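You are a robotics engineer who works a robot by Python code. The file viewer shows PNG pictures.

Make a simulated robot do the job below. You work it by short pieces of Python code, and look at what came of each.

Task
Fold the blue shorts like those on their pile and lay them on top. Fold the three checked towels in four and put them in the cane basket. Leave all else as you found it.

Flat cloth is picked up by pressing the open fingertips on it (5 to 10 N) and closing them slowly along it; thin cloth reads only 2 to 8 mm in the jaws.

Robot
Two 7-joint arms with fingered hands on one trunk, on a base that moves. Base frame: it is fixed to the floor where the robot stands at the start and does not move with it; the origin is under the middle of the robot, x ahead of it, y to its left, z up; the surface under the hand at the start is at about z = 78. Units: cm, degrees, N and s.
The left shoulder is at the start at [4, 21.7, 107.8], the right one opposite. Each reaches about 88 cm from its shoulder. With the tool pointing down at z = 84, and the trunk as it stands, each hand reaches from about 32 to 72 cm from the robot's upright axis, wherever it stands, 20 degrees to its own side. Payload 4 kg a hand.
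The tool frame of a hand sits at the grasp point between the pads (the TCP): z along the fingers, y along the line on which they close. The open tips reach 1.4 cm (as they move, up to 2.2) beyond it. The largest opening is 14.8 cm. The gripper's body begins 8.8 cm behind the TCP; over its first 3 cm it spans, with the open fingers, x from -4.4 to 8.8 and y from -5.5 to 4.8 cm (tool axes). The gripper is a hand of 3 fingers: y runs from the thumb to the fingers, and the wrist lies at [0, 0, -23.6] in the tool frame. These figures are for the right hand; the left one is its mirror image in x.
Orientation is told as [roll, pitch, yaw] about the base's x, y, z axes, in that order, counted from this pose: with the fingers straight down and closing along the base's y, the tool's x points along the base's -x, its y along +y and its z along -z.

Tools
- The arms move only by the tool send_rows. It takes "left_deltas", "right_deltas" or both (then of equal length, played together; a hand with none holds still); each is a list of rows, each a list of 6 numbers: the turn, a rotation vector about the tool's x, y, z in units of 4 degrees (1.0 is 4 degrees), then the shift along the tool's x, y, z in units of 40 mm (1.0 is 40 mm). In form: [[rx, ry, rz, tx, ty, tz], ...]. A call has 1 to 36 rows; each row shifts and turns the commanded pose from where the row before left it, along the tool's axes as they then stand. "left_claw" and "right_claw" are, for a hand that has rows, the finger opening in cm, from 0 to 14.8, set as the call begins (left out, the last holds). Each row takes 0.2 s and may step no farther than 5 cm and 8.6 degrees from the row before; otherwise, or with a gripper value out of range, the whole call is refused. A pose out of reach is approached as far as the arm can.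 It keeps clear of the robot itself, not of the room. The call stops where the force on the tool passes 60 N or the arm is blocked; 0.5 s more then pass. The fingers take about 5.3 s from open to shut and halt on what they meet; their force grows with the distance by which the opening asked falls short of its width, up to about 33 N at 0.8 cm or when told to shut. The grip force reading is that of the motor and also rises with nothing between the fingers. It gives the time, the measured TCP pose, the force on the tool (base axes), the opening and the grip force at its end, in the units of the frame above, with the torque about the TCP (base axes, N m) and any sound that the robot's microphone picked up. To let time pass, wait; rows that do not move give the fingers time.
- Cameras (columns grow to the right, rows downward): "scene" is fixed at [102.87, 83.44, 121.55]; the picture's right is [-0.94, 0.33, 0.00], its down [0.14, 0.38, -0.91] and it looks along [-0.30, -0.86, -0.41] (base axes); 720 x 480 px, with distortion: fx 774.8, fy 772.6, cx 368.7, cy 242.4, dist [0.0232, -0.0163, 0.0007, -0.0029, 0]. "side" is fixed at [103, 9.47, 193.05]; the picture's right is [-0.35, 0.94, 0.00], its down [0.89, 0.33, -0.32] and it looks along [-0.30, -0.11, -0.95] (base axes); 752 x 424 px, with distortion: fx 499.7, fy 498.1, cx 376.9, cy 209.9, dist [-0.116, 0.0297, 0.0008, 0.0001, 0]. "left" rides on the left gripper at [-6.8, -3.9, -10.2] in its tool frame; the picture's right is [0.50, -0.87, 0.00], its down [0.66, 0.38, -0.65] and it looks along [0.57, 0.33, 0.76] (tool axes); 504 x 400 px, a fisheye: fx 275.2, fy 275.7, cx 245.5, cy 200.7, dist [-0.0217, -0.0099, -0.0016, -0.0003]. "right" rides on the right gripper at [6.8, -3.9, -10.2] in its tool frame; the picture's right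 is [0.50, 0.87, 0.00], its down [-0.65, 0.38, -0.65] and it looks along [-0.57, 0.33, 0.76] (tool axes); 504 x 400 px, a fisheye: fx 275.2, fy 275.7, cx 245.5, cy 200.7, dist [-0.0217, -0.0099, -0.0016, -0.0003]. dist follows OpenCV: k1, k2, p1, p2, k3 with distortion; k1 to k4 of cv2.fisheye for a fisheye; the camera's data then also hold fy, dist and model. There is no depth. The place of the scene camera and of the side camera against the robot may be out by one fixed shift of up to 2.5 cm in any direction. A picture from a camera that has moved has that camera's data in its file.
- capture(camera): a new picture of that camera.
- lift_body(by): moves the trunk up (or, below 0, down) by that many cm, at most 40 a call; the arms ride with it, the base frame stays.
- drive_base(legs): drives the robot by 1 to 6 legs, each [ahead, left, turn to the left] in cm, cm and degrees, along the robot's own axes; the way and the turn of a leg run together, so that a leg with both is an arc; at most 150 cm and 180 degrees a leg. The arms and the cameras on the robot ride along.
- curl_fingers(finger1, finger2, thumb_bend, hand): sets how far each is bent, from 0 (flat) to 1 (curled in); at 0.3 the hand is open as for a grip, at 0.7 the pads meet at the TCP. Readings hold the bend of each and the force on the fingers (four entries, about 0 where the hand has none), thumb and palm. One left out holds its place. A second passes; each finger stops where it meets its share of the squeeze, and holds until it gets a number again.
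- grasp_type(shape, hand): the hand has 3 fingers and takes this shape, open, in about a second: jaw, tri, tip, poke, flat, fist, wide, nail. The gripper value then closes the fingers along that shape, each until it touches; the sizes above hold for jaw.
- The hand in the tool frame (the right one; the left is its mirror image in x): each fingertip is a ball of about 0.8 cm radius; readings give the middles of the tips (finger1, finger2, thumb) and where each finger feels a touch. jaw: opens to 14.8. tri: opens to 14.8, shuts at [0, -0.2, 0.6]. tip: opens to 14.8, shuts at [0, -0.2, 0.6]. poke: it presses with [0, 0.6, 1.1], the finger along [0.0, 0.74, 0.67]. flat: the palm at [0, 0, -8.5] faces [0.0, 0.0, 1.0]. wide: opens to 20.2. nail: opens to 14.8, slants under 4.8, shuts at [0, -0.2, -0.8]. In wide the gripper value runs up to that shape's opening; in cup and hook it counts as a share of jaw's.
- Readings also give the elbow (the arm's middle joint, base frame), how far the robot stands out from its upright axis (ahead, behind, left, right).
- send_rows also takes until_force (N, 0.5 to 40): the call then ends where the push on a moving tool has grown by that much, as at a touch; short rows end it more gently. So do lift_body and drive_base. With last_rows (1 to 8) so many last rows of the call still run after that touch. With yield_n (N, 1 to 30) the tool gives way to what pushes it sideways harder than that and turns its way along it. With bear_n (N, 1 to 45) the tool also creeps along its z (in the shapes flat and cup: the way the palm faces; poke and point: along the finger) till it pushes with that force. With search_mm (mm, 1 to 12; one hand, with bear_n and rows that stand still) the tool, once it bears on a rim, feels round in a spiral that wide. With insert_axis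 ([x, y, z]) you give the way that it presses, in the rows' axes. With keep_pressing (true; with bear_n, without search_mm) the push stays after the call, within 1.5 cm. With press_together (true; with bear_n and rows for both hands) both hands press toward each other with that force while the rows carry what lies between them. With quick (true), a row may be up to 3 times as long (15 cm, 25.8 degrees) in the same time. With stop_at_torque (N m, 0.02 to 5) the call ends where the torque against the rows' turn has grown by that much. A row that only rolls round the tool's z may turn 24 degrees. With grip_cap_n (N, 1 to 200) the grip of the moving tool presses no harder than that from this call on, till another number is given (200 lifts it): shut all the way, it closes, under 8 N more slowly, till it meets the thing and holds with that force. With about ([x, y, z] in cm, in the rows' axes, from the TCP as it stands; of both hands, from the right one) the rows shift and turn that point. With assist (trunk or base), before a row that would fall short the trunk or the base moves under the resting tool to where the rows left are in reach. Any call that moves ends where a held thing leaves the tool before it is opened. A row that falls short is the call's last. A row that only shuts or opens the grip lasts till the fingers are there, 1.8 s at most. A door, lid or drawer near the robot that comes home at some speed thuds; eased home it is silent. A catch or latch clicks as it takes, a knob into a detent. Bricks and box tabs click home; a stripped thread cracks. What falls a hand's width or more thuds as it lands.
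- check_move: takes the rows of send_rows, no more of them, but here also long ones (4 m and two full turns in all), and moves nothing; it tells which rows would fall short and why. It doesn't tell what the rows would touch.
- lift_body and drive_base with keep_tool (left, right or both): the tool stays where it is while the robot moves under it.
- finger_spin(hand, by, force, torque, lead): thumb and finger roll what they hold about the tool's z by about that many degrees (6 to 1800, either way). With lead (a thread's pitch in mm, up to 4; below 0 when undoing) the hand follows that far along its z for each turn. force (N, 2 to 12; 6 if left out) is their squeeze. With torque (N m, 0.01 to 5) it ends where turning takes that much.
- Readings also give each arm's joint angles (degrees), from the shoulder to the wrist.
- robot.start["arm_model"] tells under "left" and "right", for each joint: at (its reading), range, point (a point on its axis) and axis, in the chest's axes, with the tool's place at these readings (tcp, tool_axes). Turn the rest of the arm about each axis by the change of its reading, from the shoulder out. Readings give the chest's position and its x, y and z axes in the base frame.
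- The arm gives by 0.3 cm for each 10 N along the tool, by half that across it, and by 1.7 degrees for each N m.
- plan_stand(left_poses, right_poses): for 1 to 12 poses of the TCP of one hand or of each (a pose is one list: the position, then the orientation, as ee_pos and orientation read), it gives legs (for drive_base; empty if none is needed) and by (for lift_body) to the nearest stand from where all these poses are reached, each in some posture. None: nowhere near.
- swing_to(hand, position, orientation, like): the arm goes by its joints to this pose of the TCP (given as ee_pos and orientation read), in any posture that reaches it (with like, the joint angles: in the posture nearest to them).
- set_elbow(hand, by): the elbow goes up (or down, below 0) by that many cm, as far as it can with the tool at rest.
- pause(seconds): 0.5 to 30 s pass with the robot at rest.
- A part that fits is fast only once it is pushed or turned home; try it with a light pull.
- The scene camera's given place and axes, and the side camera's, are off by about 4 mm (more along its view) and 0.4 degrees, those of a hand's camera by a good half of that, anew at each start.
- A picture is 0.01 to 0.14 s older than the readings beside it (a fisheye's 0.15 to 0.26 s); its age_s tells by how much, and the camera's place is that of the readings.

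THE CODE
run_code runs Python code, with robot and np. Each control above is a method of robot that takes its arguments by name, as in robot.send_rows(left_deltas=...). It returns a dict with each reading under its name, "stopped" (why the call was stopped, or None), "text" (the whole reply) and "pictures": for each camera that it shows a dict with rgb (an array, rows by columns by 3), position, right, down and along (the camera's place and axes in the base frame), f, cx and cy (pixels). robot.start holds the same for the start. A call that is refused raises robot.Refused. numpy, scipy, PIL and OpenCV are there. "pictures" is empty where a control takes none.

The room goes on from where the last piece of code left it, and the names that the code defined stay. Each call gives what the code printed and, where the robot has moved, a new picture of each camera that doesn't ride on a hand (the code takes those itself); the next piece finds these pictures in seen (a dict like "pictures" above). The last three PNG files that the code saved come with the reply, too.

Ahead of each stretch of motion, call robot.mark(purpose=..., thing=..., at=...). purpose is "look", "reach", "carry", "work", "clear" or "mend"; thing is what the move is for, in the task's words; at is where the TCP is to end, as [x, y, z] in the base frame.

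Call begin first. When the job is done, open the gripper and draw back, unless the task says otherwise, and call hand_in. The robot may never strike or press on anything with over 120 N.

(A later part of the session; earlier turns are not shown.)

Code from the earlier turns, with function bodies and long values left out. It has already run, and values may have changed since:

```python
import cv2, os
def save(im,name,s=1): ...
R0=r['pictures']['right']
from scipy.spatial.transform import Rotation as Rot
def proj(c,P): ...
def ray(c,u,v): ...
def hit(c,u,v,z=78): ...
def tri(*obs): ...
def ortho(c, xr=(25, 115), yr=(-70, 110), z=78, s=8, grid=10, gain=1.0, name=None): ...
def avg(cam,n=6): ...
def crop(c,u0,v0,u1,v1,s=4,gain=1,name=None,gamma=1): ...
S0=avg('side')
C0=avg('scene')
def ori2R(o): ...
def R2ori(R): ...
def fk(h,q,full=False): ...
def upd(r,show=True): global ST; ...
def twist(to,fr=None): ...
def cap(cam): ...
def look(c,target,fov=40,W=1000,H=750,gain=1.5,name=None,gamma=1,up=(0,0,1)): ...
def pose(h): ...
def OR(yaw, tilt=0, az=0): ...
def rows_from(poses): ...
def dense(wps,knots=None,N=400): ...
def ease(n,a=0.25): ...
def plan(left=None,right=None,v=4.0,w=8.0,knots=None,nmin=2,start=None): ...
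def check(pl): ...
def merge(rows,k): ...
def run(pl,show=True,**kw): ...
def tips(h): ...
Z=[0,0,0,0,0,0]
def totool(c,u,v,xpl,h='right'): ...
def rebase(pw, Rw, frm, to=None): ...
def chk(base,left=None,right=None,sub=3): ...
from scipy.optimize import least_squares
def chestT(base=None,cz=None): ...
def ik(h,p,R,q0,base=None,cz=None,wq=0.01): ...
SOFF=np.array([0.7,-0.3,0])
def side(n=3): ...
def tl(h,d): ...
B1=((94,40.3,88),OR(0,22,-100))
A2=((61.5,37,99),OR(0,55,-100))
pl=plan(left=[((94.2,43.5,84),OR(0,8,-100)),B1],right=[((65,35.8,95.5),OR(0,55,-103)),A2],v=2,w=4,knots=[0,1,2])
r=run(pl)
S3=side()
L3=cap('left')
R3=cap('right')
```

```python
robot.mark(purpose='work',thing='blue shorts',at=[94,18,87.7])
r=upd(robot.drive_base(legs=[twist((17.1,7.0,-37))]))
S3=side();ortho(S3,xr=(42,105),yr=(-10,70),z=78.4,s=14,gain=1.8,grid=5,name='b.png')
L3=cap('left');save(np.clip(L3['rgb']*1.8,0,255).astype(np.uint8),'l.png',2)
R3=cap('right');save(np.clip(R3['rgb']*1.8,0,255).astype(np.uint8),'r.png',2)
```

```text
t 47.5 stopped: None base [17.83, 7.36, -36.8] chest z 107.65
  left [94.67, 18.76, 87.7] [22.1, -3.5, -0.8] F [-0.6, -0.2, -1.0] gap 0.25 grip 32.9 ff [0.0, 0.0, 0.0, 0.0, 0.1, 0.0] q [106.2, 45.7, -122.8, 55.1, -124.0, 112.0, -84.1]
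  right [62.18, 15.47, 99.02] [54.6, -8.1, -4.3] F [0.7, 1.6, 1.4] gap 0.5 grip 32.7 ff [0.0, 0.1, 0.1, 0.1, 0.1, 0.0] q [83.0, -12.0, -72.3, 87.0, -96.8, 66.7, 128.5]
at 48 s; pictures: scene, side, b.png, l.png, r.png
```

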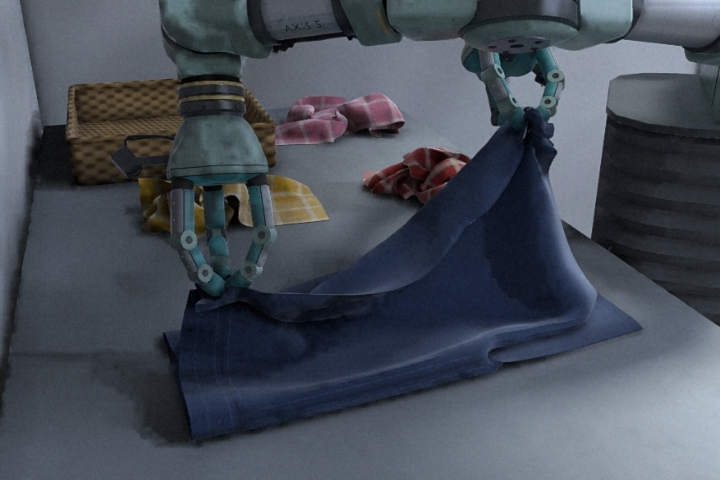

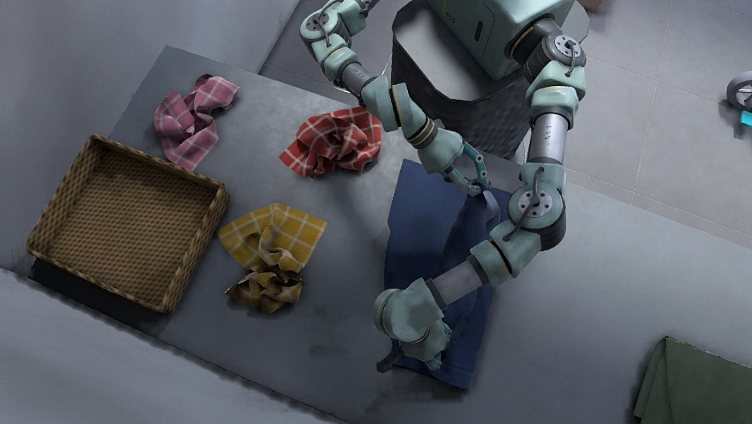

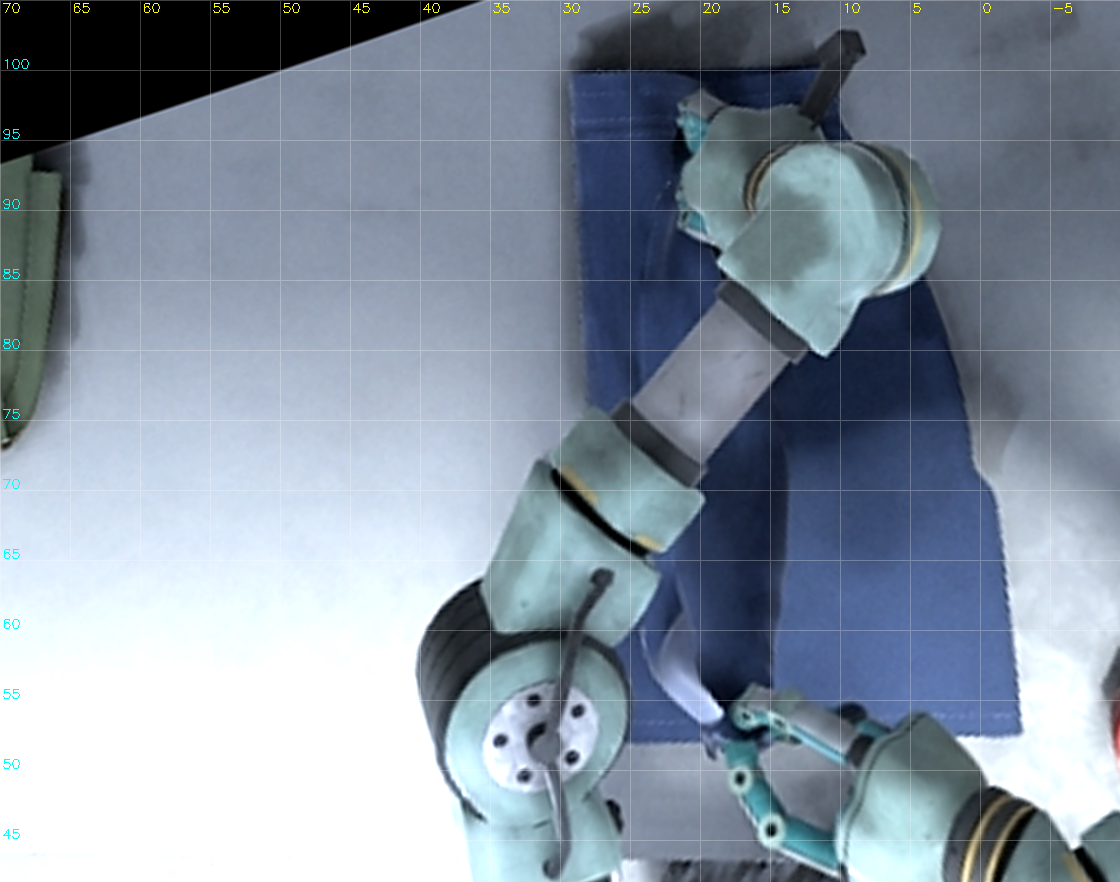

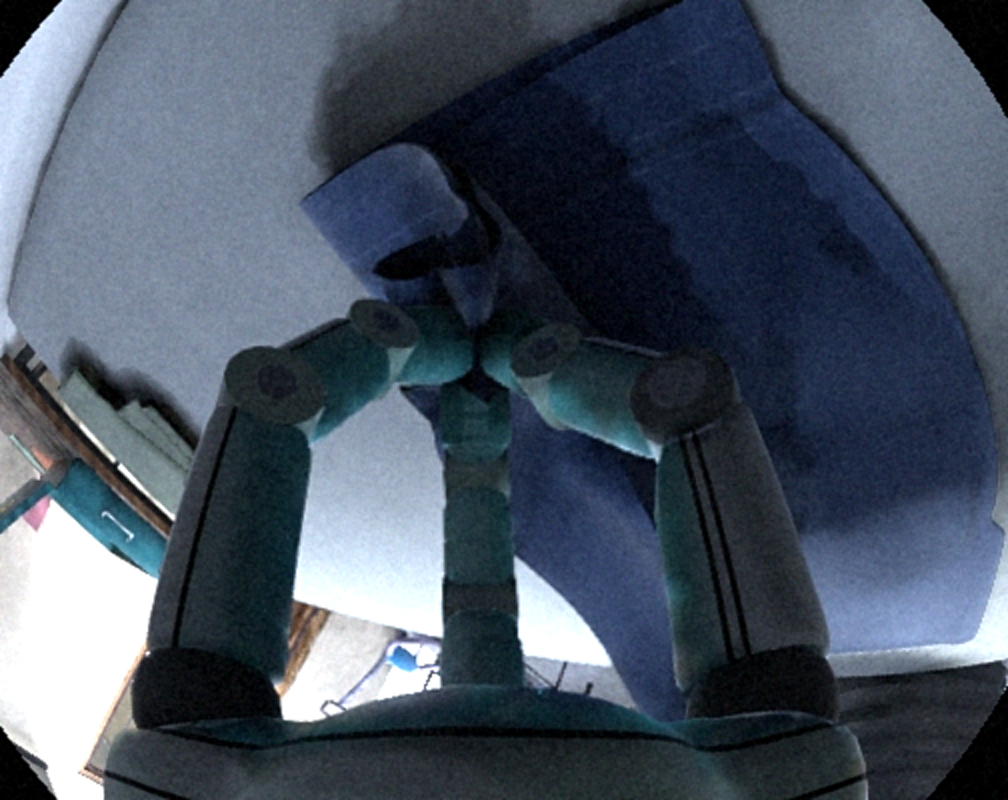

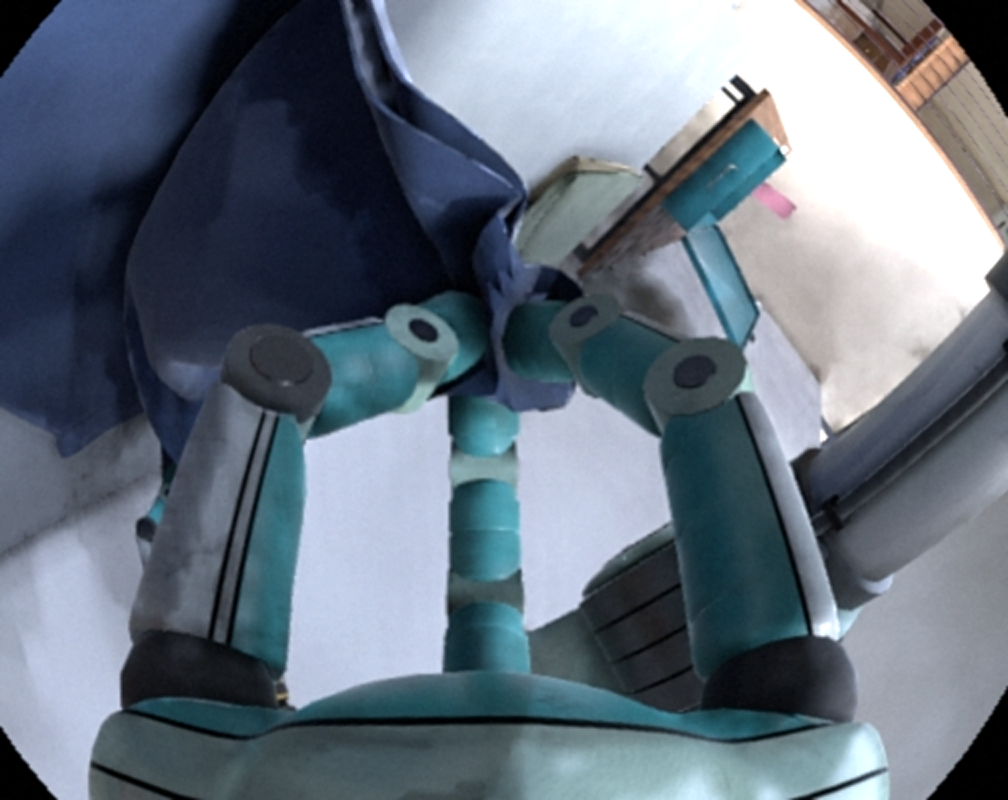

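```python
robot.mark(purpose='work',thing='blue shorts',at=[94.7,16,83.3])
pl=plan(left=[((94.7,17,85.8),OR(0,42,-103)),((94.7,16.0,83.3),OR(0,62,-104))],right=[((60.6,8.3,91.5),OR(0,60,-105)),((59.5,4.2,83.3),OR(0,64,-110))],v=2,w=5,knots=[0,1,2]);rr=check(pl)
if 'every row' in rr['text']:
    r=run(pl);print(r['right_elbow'],r['left_elbow'])
S3=side();ortho(S3,xr=(42,105),yr=(-20,45),z=78.8,s=14,gain=1.8,grid=5,name='b.png')
L3=cap('left');save(np.clip(L3['rgb']*1.8,0,255).astype(np.uint8),'l.png',2)
R3=cap('right');save(np.clip(R3['rgb']*1.8,0,255).astype(np.uint8),'r.png',2)
```

```text
14 rows: every row is in reach
left fingertips at the last pose, as now bent (base frame): [[95.5, 16.6, 83.8], [94.0, 16.9, 83.6], [94.9, 16.2, 82.5]]
right fingertips at the last pose, as now bent (base frame): [[59.1, 5.0, 83.4], [60.4, 4.6, 83.7], [59.8, 4.2, 82.4]]
t 52.7 stopped: None base [17.83, 7.36, -36.8] chest z 107.78
  left [94.68, 16.01, 83.34] [61.4, -12.5, -7.5] F [-1.2, -0.6, -1.6] gap 0.25 grip 33.3 ff [0.0, 0.0, 0.1, 0.1, 0.0, 0.0] q [90.9, 23.0, -138.6, 40.4, -143.2, 122.8, -79.5]
  right [59.45, 4.14, 83.29] [62.7, -17.9, -10.9] F [1.4, 2.3, 2.5] gap 0.5 grip 32.7 ff [0.0, 0.0, 0.0, 0.1, 0.0, 0.0] q [59.1, 10.3, -76.8, 101.0, -102.1, 50.7, 113.1]
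[31.2, -34.0, 89.7] [69.1, 11.8, 106.2]
at 53 s; pictures: scene, side, b.png, l.png, r.png
```

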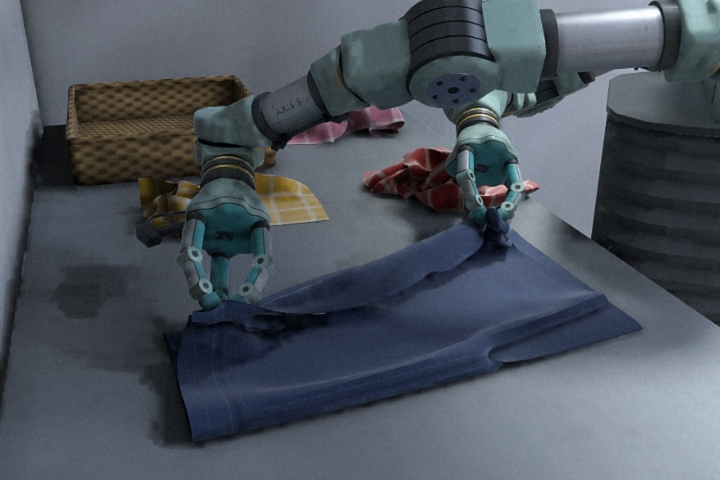

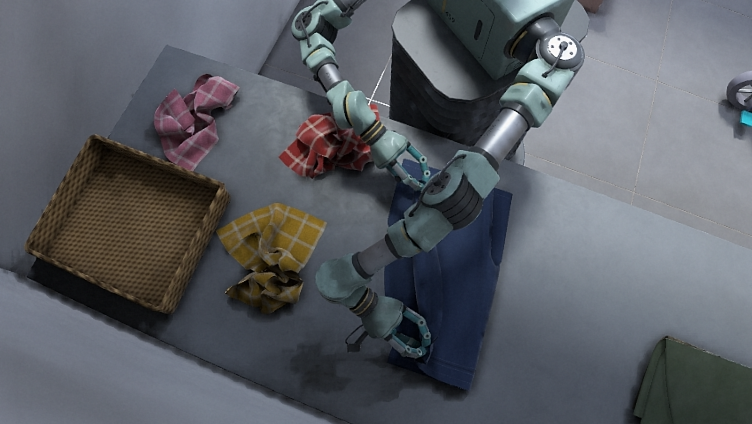

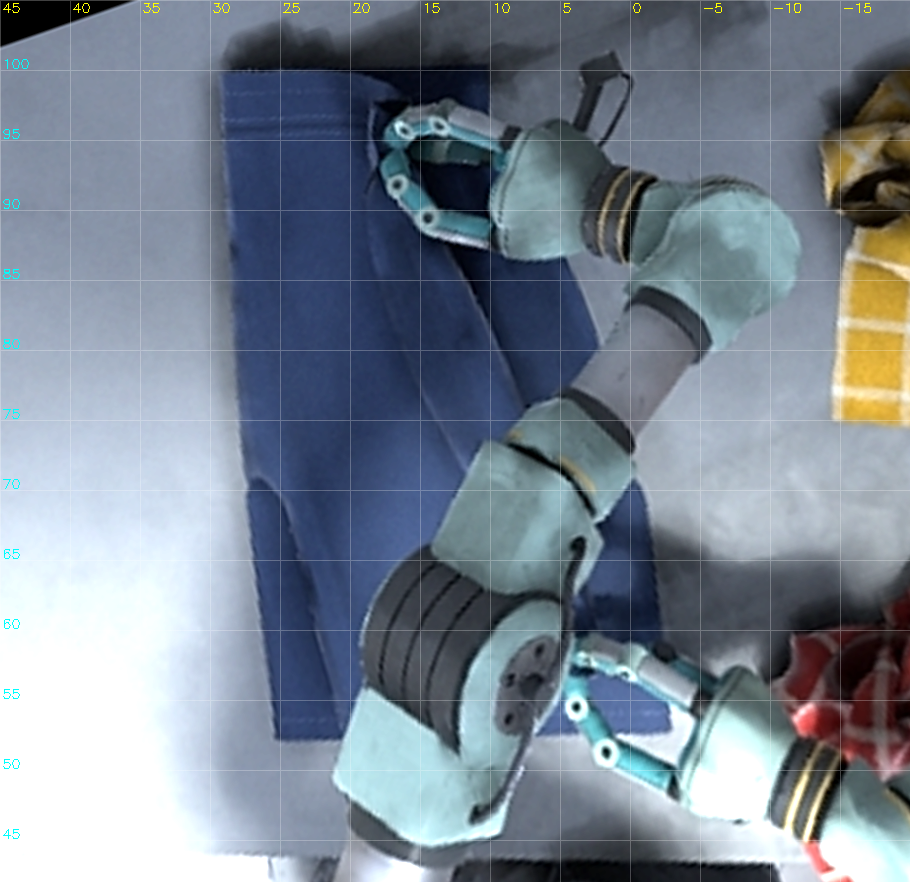

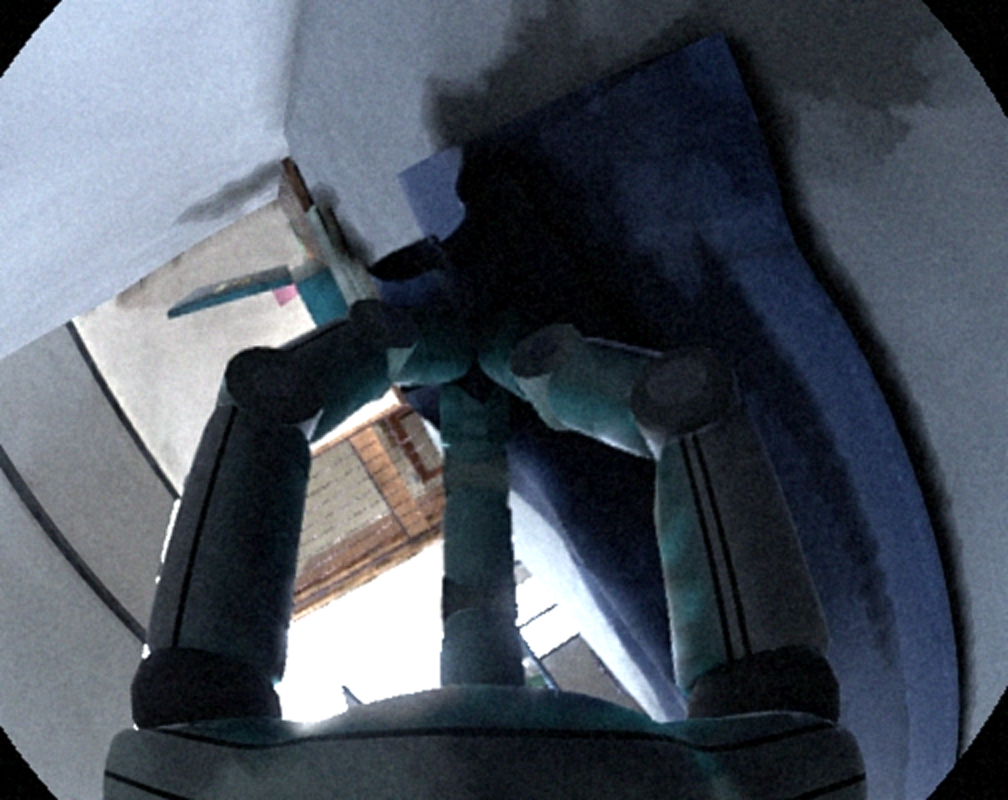

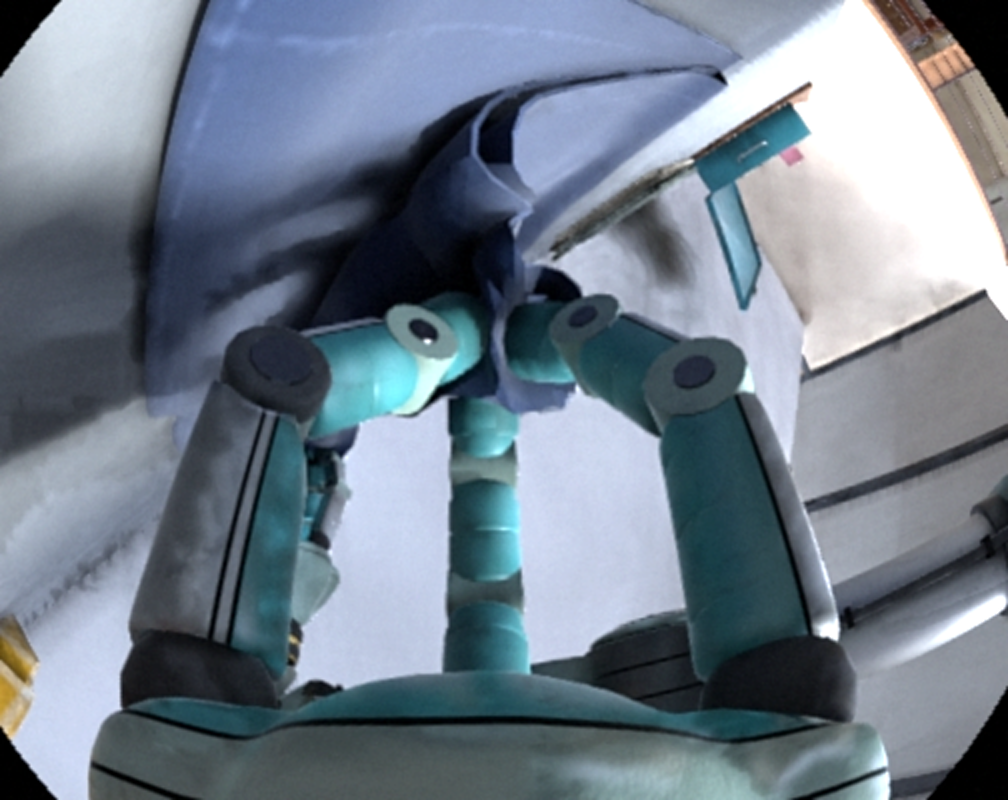

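```python
robot.mark(purpose='clear',thing='blue shorts',at=[90,9,93])
pl=plan(left=[((94.6,15.2,83.9),OR(0,61,-104)),((94.2,12.5,84.8),OR(0,54,-108)),((90,9,93),OR(0,25,-125))],
        right=[((59.3,3.3,83.9),OR(0,64,-110)),((58.3,-0.3,85),OR(0,60,-110)),((57,-6,93),OR(0,30,-110))],v=2,w=6,knots=[0,1.3,2.4,4.4]);rr=check(pl)
if 'every row' in rr['text']:
    r=run(pl,left_claw=5.5,right_claw=5.5);print(r['right_elbow'],r['left_elbow'])
S3=side();ortho(S3,xr=(42,105),yr=(-20,45),z=78.8,s=14,gain=1.8,grid=5,name='b.png')
L3=cap('left');save(np.clip(L3['rgb']*1.8,0,255).astype(np.uint8),'l.png',2)
R3=cap('right');save(np.clip(R3['rgb']*1.8,0,255).astype(np.uint8),'r.png',2)
```

```text
16 rows: every row is in reach
left fingertips at the last pose, as now bent (base frame): [[90.9, 9.8, 93.0], [89.4, 10.0, 92.7], [90.2, 8.6, 92.4]]
right fingertips at the last pose, as now bent (base frame): [[56.6, -5.1, 92.7], [58.1, -5.4, 93.0], [57.2, -6.4, 92.2]]
t 56.9 stopped: None base [17.83, 7.36, -36.8] chest z 107.78
  left [89.94, 9.1, 93.08] [21.0, -14.0, -2.5] F [0.0, -0.2, -1.3] gap 5.51 grip 0.1 ff [0.1, 0.1, 0.0, 0.0, 0.0, 0.1] q [112.1, 43.5, -117.1, 76.4, -133.1, 117.7, -64.3]
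  right [57.02, -5.93, 92.98] [28.3, -9.8, -2.8] F [0.0, 1.2, 0.8] gap 5.56 grip 0.1 ff [0.0, 0.1, 0.0, 0.0, 0.0, 0.0] q [92.5, 12.0, -82.2, 103.7, -101.4, 81.1, 121.4]
[34.3, -37.6, 109.9] [69.4, 25.0, 117.3]
at 57 s; pictures: scene, side, b.png, l.png, r.png
```

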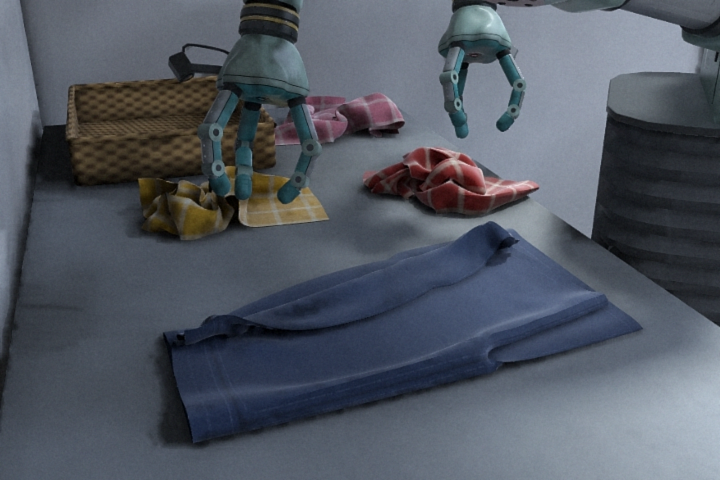

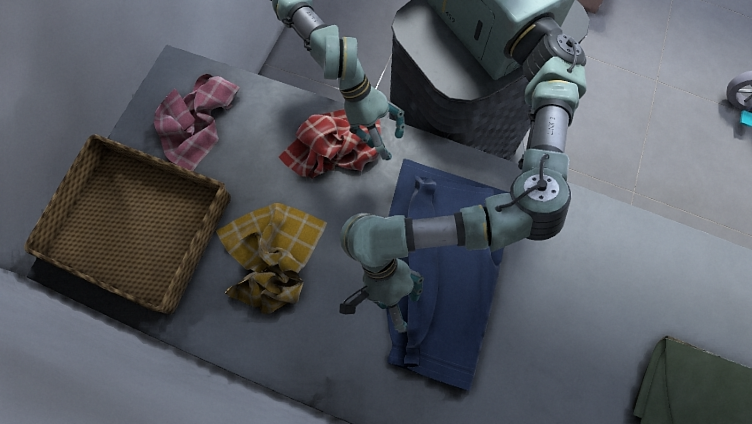

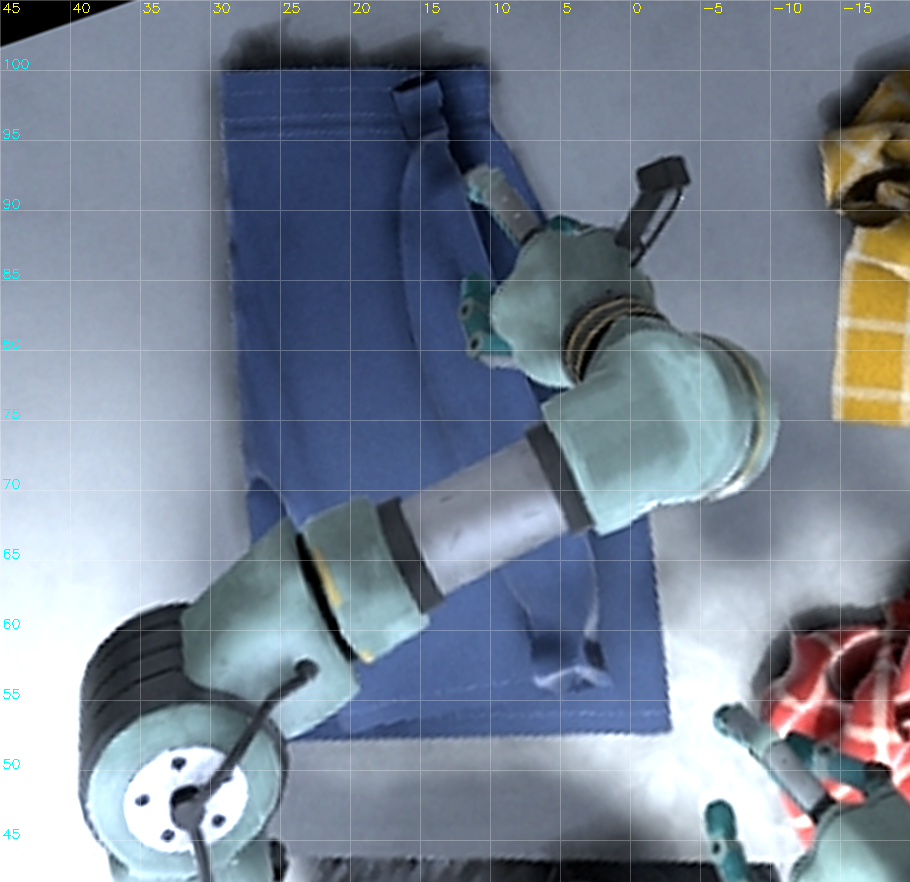

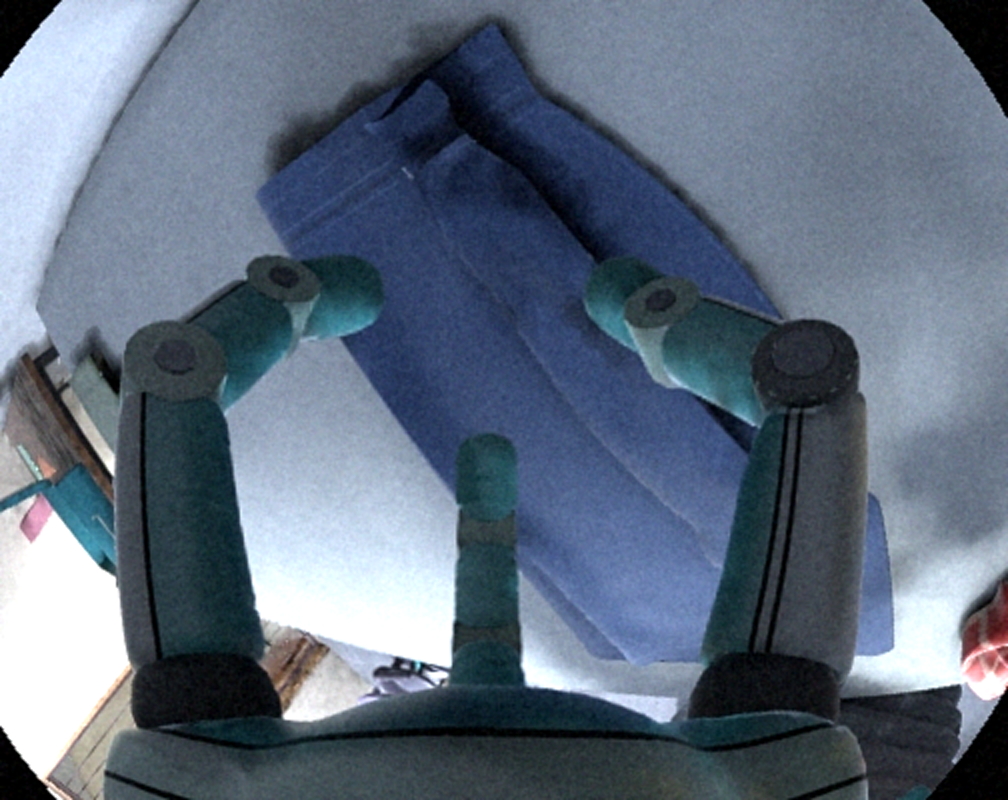

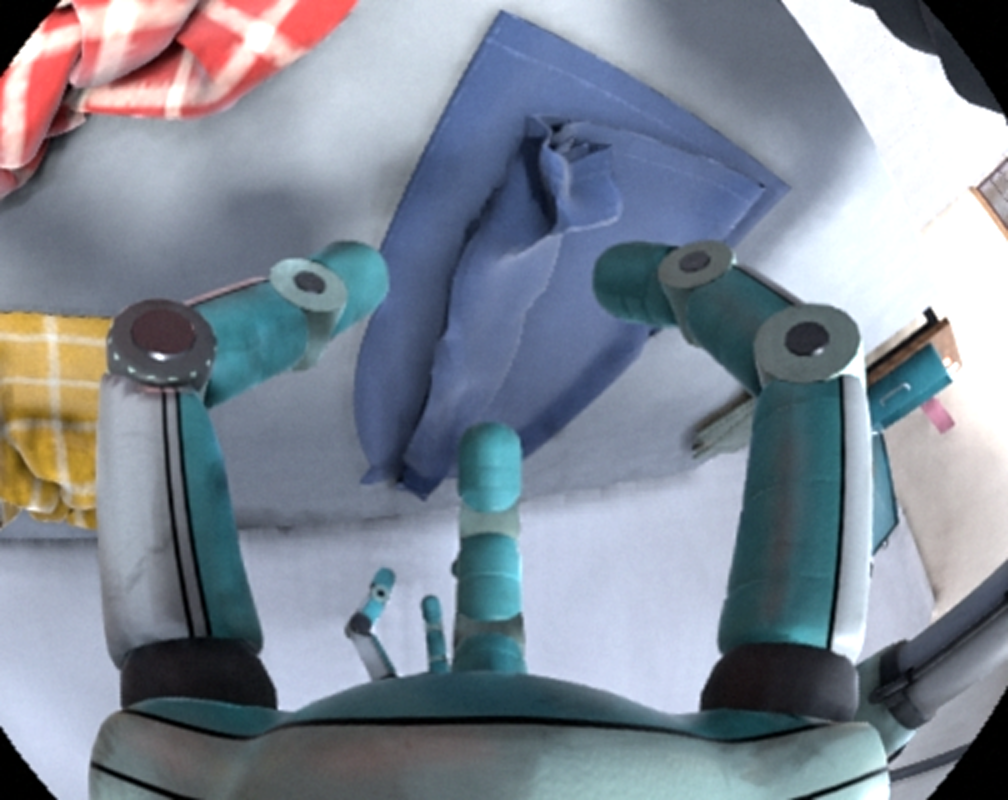

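```python
COFF=np.array([0,0,0.])
C3=avg('scene',8);L3=avg('left',6);R3=avg('right',6)
crop(C3,150,200,660,460,2.8,2.2,'a.png')
look(R3,(60,10,79),75,W=1200,H=900,gain=1.5,name='b.png')
look(L3,(88,16,79),80,W=1200,H=900,gain=2.2,name='c.png');
```

```text
at 57 s; pictures: a.png, b.png, c.png
```

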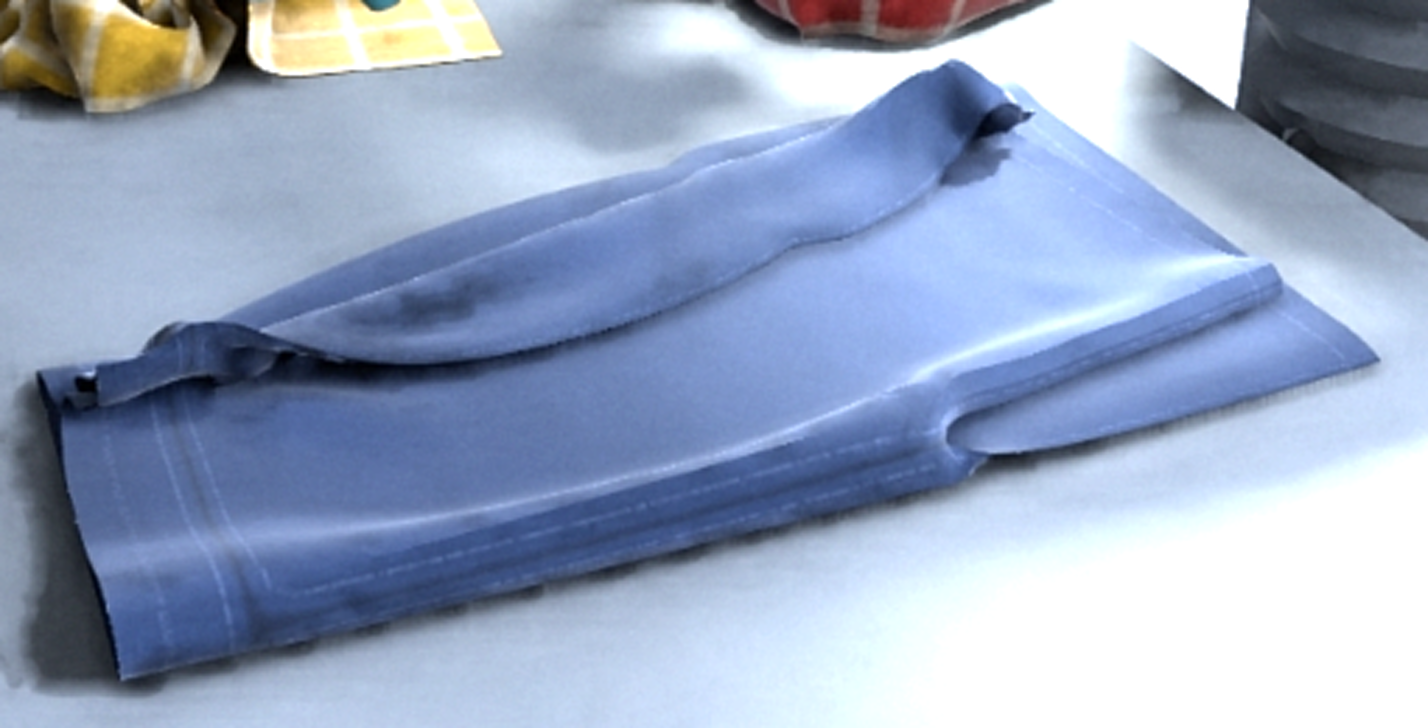

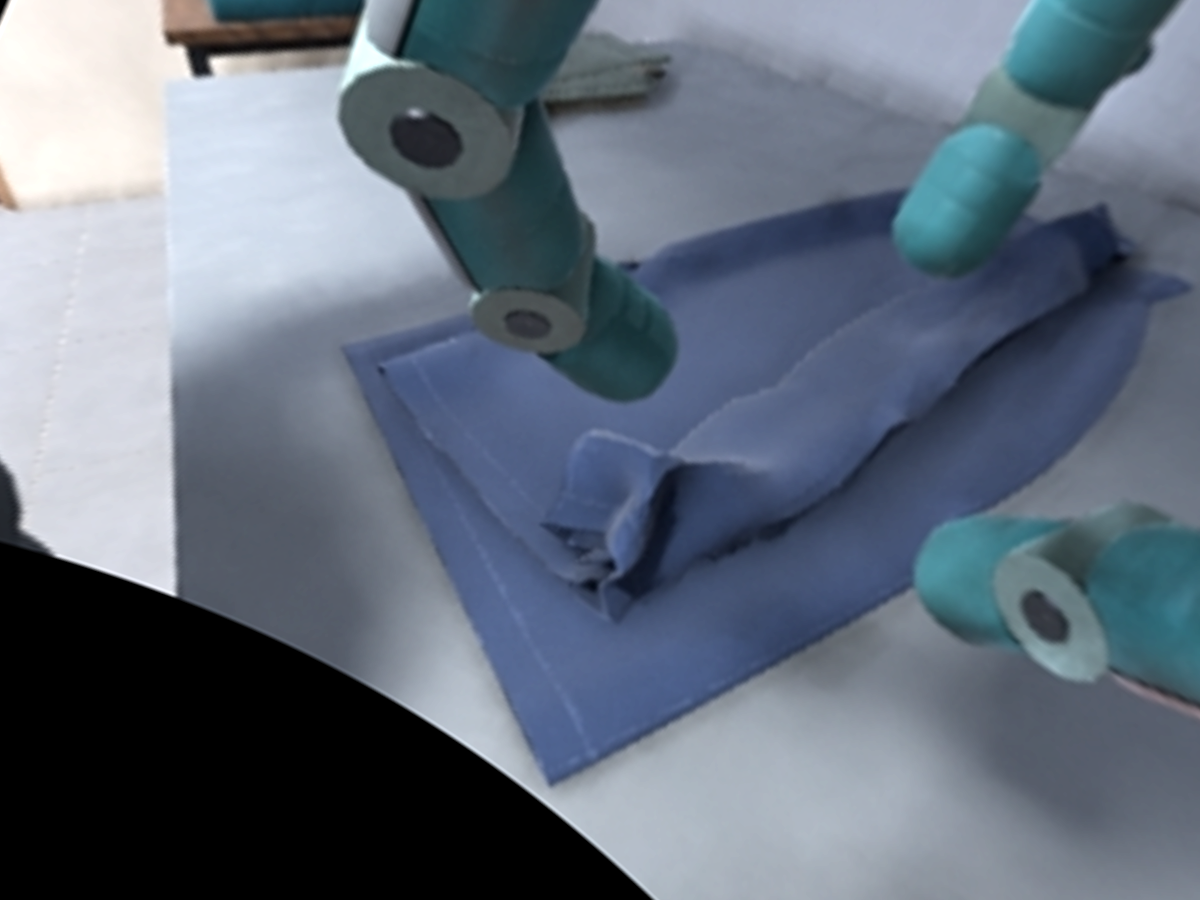

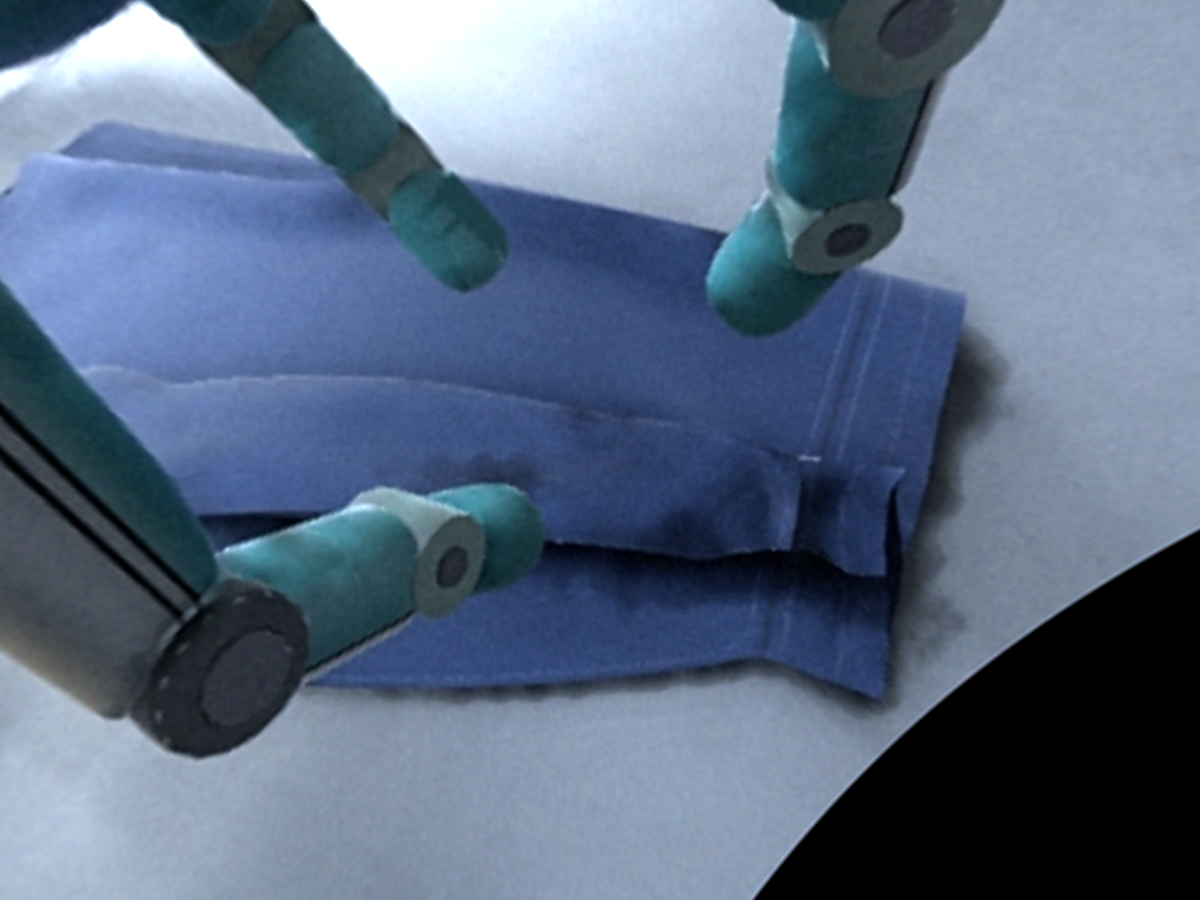

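```python
def tipsof(st,h):
    p=np.array(st[h+'_ee_pos']);R=ori2R(st[h+'_orientation']);return np.array([p+R@np.array(t) for t in st[h+'_fingertips']])
def tipcrops(c,P,s=10,w=18):
    out=[]
    for p in P:
        u,v=proj(c,p);u0,v0=int(round(u))-w,int(round(v))-w
        pad=cv2.copyMakeBorder(c['rgb'],50,50,50,50,cv2.BORDER_CONSTANT)
        if not(-30<u0<pad.shape[1]-100 and -30<v0<pad.shape[0]-100): out.append(np.zeros((2*w*s,2*w*s,3),np.uint8));continue
        im=cv2.resize(np.clip(pad[v0+50:v0+50+2*w,u0+50:u0+50+2*w]*1.7,0,255).astype(np.uint8),None,fx=s,fy=s,interpolation=cv2.INTER_CUBIC)
        rad=0.8*c['f']/np.dot(p-c['position'],c['along'])
        cv2.circle(im,(int((u-u0+.5)*s),int((v-v0+.5)*s)),int(rad*s),(255,0,0),1);out.append(im)
    return np.hstack(out)
Pn=np.r_[tips('left'),tips('right')];P0=np.r_[tipsof(robot.start,'left'),tipsof(robot.start,'right')]
S3=side(5);S0b=dict(S0);S0b['position']=S0['position']+SOFF
save(np.vstack([tipcrops(C3,Pn,7),tipcrops(C0,P0,7),tipcrops(S3,Pn,7),tipcrops(S0b,P0,7)]),'a.png')
```

```text
at 57 s; pictures: a.png
```

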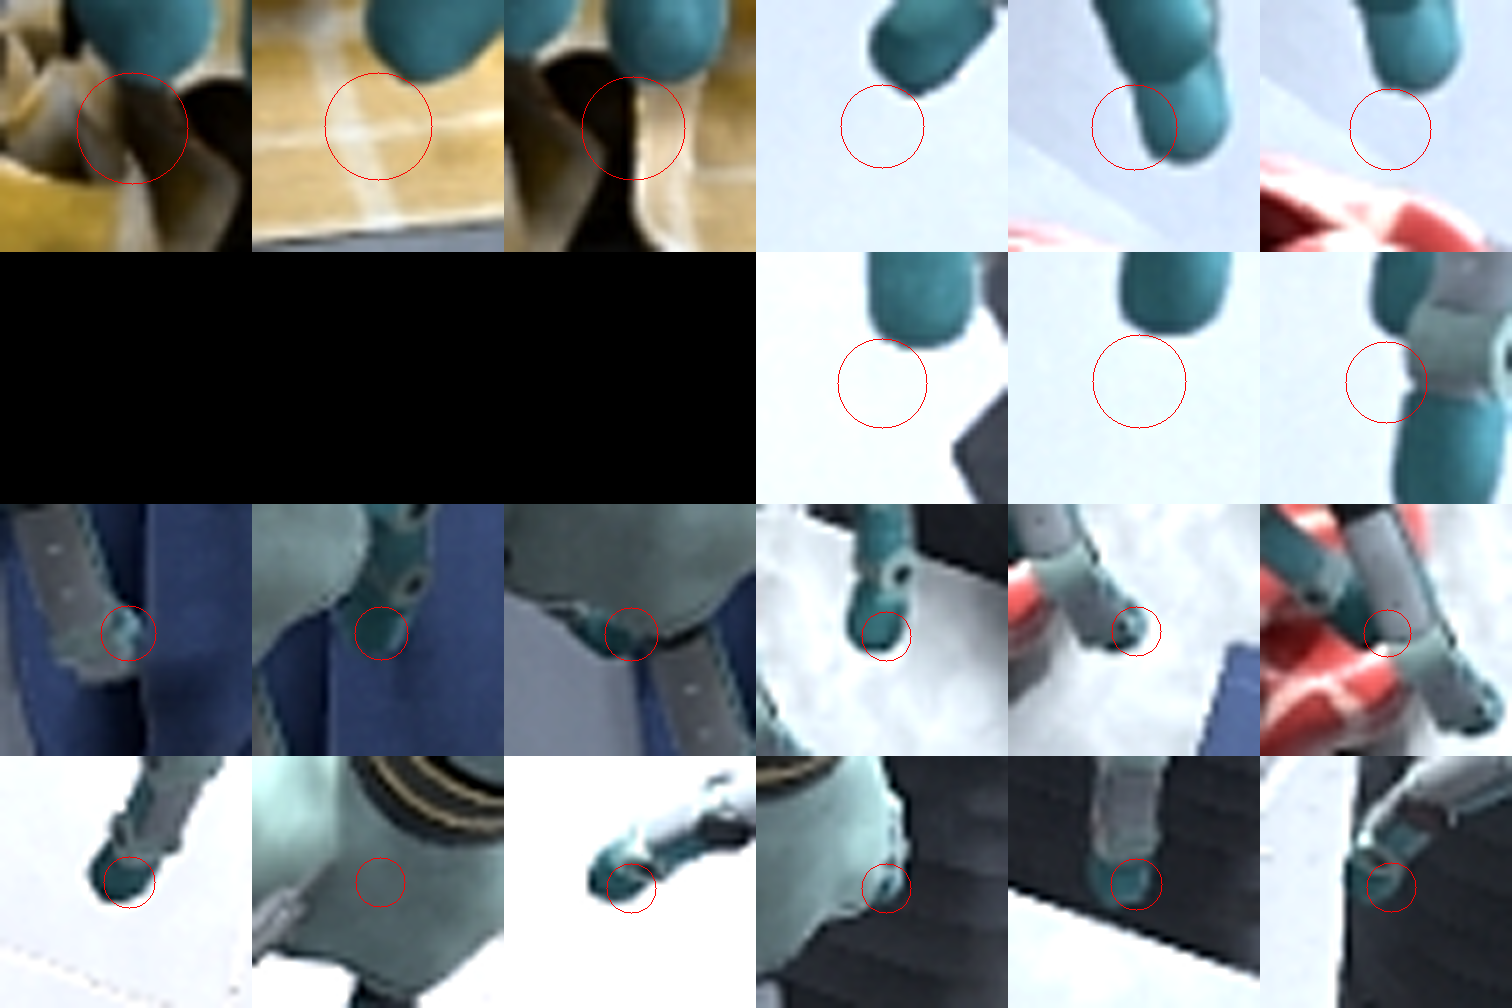

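```python
def adj(c,x):
    c=dict(c);Rr=Rot.from_rotvec(np.radians(x[3:])).as_matrix()
    c['position']=np.array(c['position'])+x[:3]
    for k in('right','down','along'): c[k]=Rr@c[k]
    return c
def fitcam(c,P,UV):
    f=lambda x:np.r_[((proj(adj(c,x),P)-UV)/0.8).ravel(),x[:3]/1.5,x[3:]/0.3]
    s=least_squares(f,np.zeros(6));print(s.x,np.abs(s.fun[:-6]).max()*0.8);return s.x
Cc=robot.start['pictures']['scene'];Sc=robot.start['pictures']['side']
P=np.r_[Pn,P0[3:5]];d=np.array([(2.9,-15.6),(6.9,-15),(4.6,-15),(4.7,-11.1),(4.1,-12.9),(3.4,-11.7),(5.4,-12.3),(4.9,-14.1)])
XC=fitcam(Cc,P,proj(Cc,P)+d)
P=np.array([Pn[1],Pn[3],Pn[4],P0[0],P0[2],P0[4],P0[5]]);d=np.array([(-0.7,-0.7),(-1.6,-1.9),(-2.3,-1.3),(-1.6,-1.1),(-2,-1.6),(-2.6,-1),(-2.5,-1.9)])
XS=fitcam(Sc,P,proj(S0b,P)+d)
def side(n=3): return adj(avg('side',n),XS)
def scene(n=3): return adj(avg('scene',n),XC)
C3=adj(C3,XC);S3=side(5);C0a=adj(C0,XC);S0a=adj(S0,XS)
print('start: crotch',tri((C0a,496,377),(S0a,505,270.5)),tri((C0a,496,377),(R0,299,265)))
print('start: inner hem',tri((C0a,640,329),(S0a,512.5,195.5)),tri((C0a,640,329),(R0,354.5,196)))
print('yellow corner',tri((C0a,329,220),(S0a,326.7,222.5)))
print('now waist fold top',tri((C3,150+121/2.8,200+680/2.8),(L3,128,96)))
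print('flap waist corner',tri((C3,150+66/2.8,200+406/2.8),(L3,182,64)))
print('flap hem corner',tri((C3,150+1034/2.8,200+115/2.8),(R3,306,72)))
print('upper inner hem',tri((C3,150+1275/2.8,200+264/2.8),(R3,382,93)))
print('lower inner hem',tri((C3,150+1380/2.8,200+359/2.8),(R3,395,93.5)))
```

```text
[ 0.77 -0.08 -1.54  0.06  0.08 -0.12] 2.041757366108129
[ 0.62 -0.16 -0.3   0.11 -0.04 -0.17] 1.0325396592832021
start: crotch (array([71.53, 29.44, 78.53]), [0.08568862323550691, 0.08568862323549585]) (array([71.15, 28.85, 78.  ]), [0.10459657161878837, 0.10459657161877173])
start: inner hem (array([52.66, 26.09, 78.22]), [0.06575577764745434, 0.06575577764743501]) (array([52.5 , 25.83, 78.02]), [0.004342454145393436, 0.0043424541454125665])
yellow corner (array([ 74.91, -14.02,  78.07]), [0.04052029650889105, 0.04052029650889636])
now waist fold top (array([99.96, 30.24, 79.03]), [0.09686400133430416, 0.09686400133430187])
flap waist corner (array([99.19, 18.21, 81.23]), [0.6259866305736491, 0.625986630573647])
flap hem corner (array([55.59,  5.58, 80.2 ]), [0.0894230794620333, 0.08942307946201924])
upper inner hem (array([52.98, 20.11, 79.41]), [0.025323184443823723, 0.025323184443826283])
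lower inner hem (array([51.97, 25.64, 77.9 ]), [0.0009576830719496785, 0.0009576830719599298])
at 57 s; pictures: none, as the robot has not moved
```

```python
ims=[ortho(c,xr=(48,104),yr=(-6,32),z=79.3,s=13,gain=g,grid=5) for c,g in((L3,2.4),(C3,2.2),(S3,2.2))]
save(np.hstack(ims),'a.png')
```

```text
at 57 s; pictures: a.png
```

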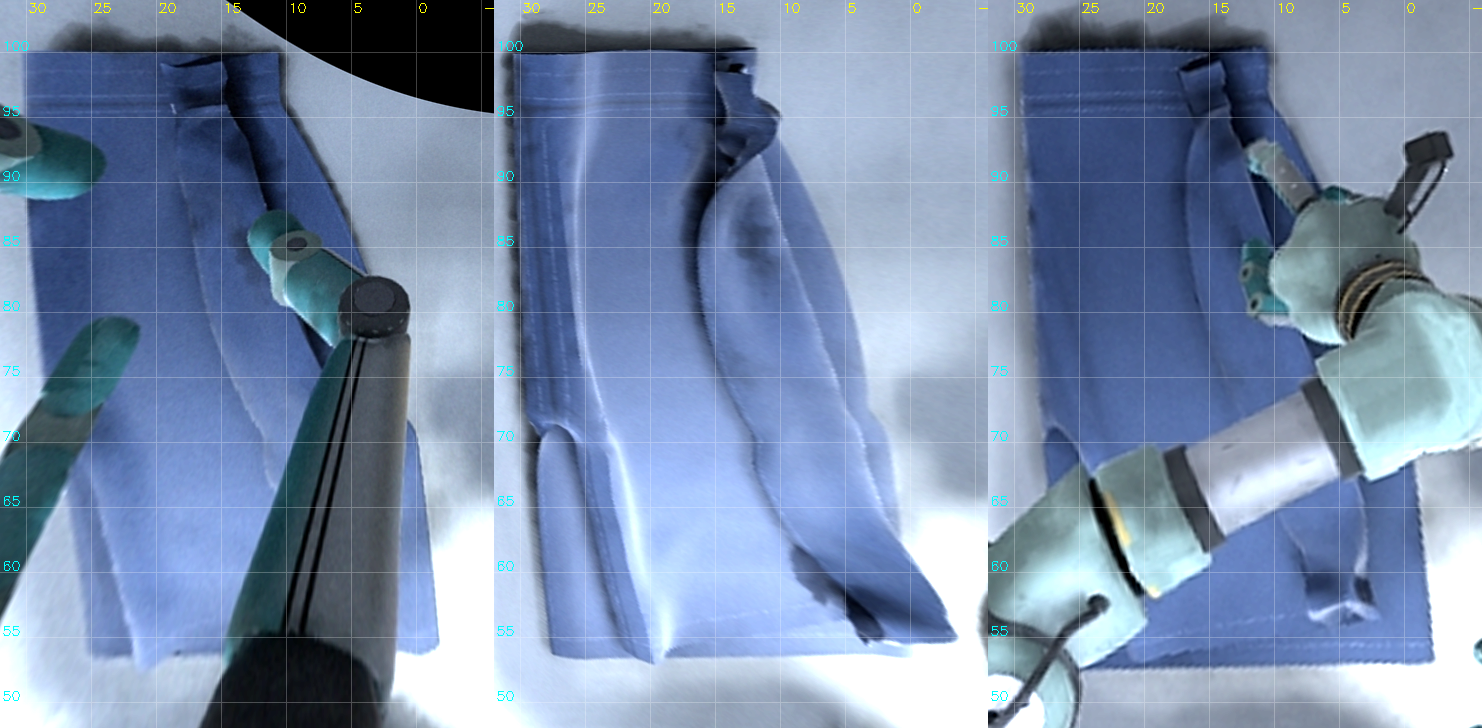

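```python
RL=OR(3,20,93);RR=OR(0,33,-90)
def at(pt,R,off): return (np.array(pt,float)-R@np.array(off,float),R)
FM=(0,4.12,0.55);TH=(0,-8.18,0.6)
Ls=[(88,20.8,83.5),(88,20.5,79.95),(88,13,80.1),(88,7,80.4),(88,0.5,80.7)]
Rs=[(61.5,12.3,84),(61.3,12,79.9),(60.5,6,80.1),(59.7,0.5,80.4),(59,-5,80.7)]
chk(None,left=[at(p,RL,FM) for p in Ls],right=[at(p,RR,TH) for p in Rs])
pl=plan(left=[at(Ls[0],RL,FM),at(Ls[1],RL,FM)],right=[at(Rs[0],RR,TH),at(Rs[1],RR,TH)],v=2,w=4,knots=[0,4,5.3]);rr=check(pl)
```

```text
right hand would fall short: row 3, 4, 5, 6 (row 3: joint 2 at its end (1 is at the shoulder); short by 1.3 cm and 1.0 degrees; another posture of the arm reaches the last pose; with assist the robot looks for a place from which the rows are in reach)
left fingertips at the last pose, as now bent (base frame): [[91.3, -1.6, 81.4], [85.1, -1.9, 81.4], [88.5, -6.8, 83.2]]
right fingertips at the last pose, as now bent (base frame): [[55.9, 3.4, 86.1], [62.1, 3.4, 86.1], [59.0, -1.1, 83.2]]
31 rows: right hand would fall short: row 19, 20, 21 (row 19: joint 2 at its end (1 is at the shoulder); short by 0.4 cm and 0.0 degrees; no clear posture reaches the last pose from here; it does with the base 7.1 cm ahead and 7.1 to the left; it does with the tool turned by [15.0, 0.0, 0.0] degrees about the base axes; with assist the robot looks for a place from which the rows are in reach)
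left fingertips at the last pose, as now bent (base frame): [[91.3, 18.4, 80.6], [85.1, 18.0, 80.6], [88.5, 13.2, 82.5]]
right fingertips at the last pose, as now bent (base frame): [[58.1, 20.4, 85.4], [64.3, 20.4, 85.4], [61.3, 15.9, 82.4]]
at 57 s; pictures: scene, side
```

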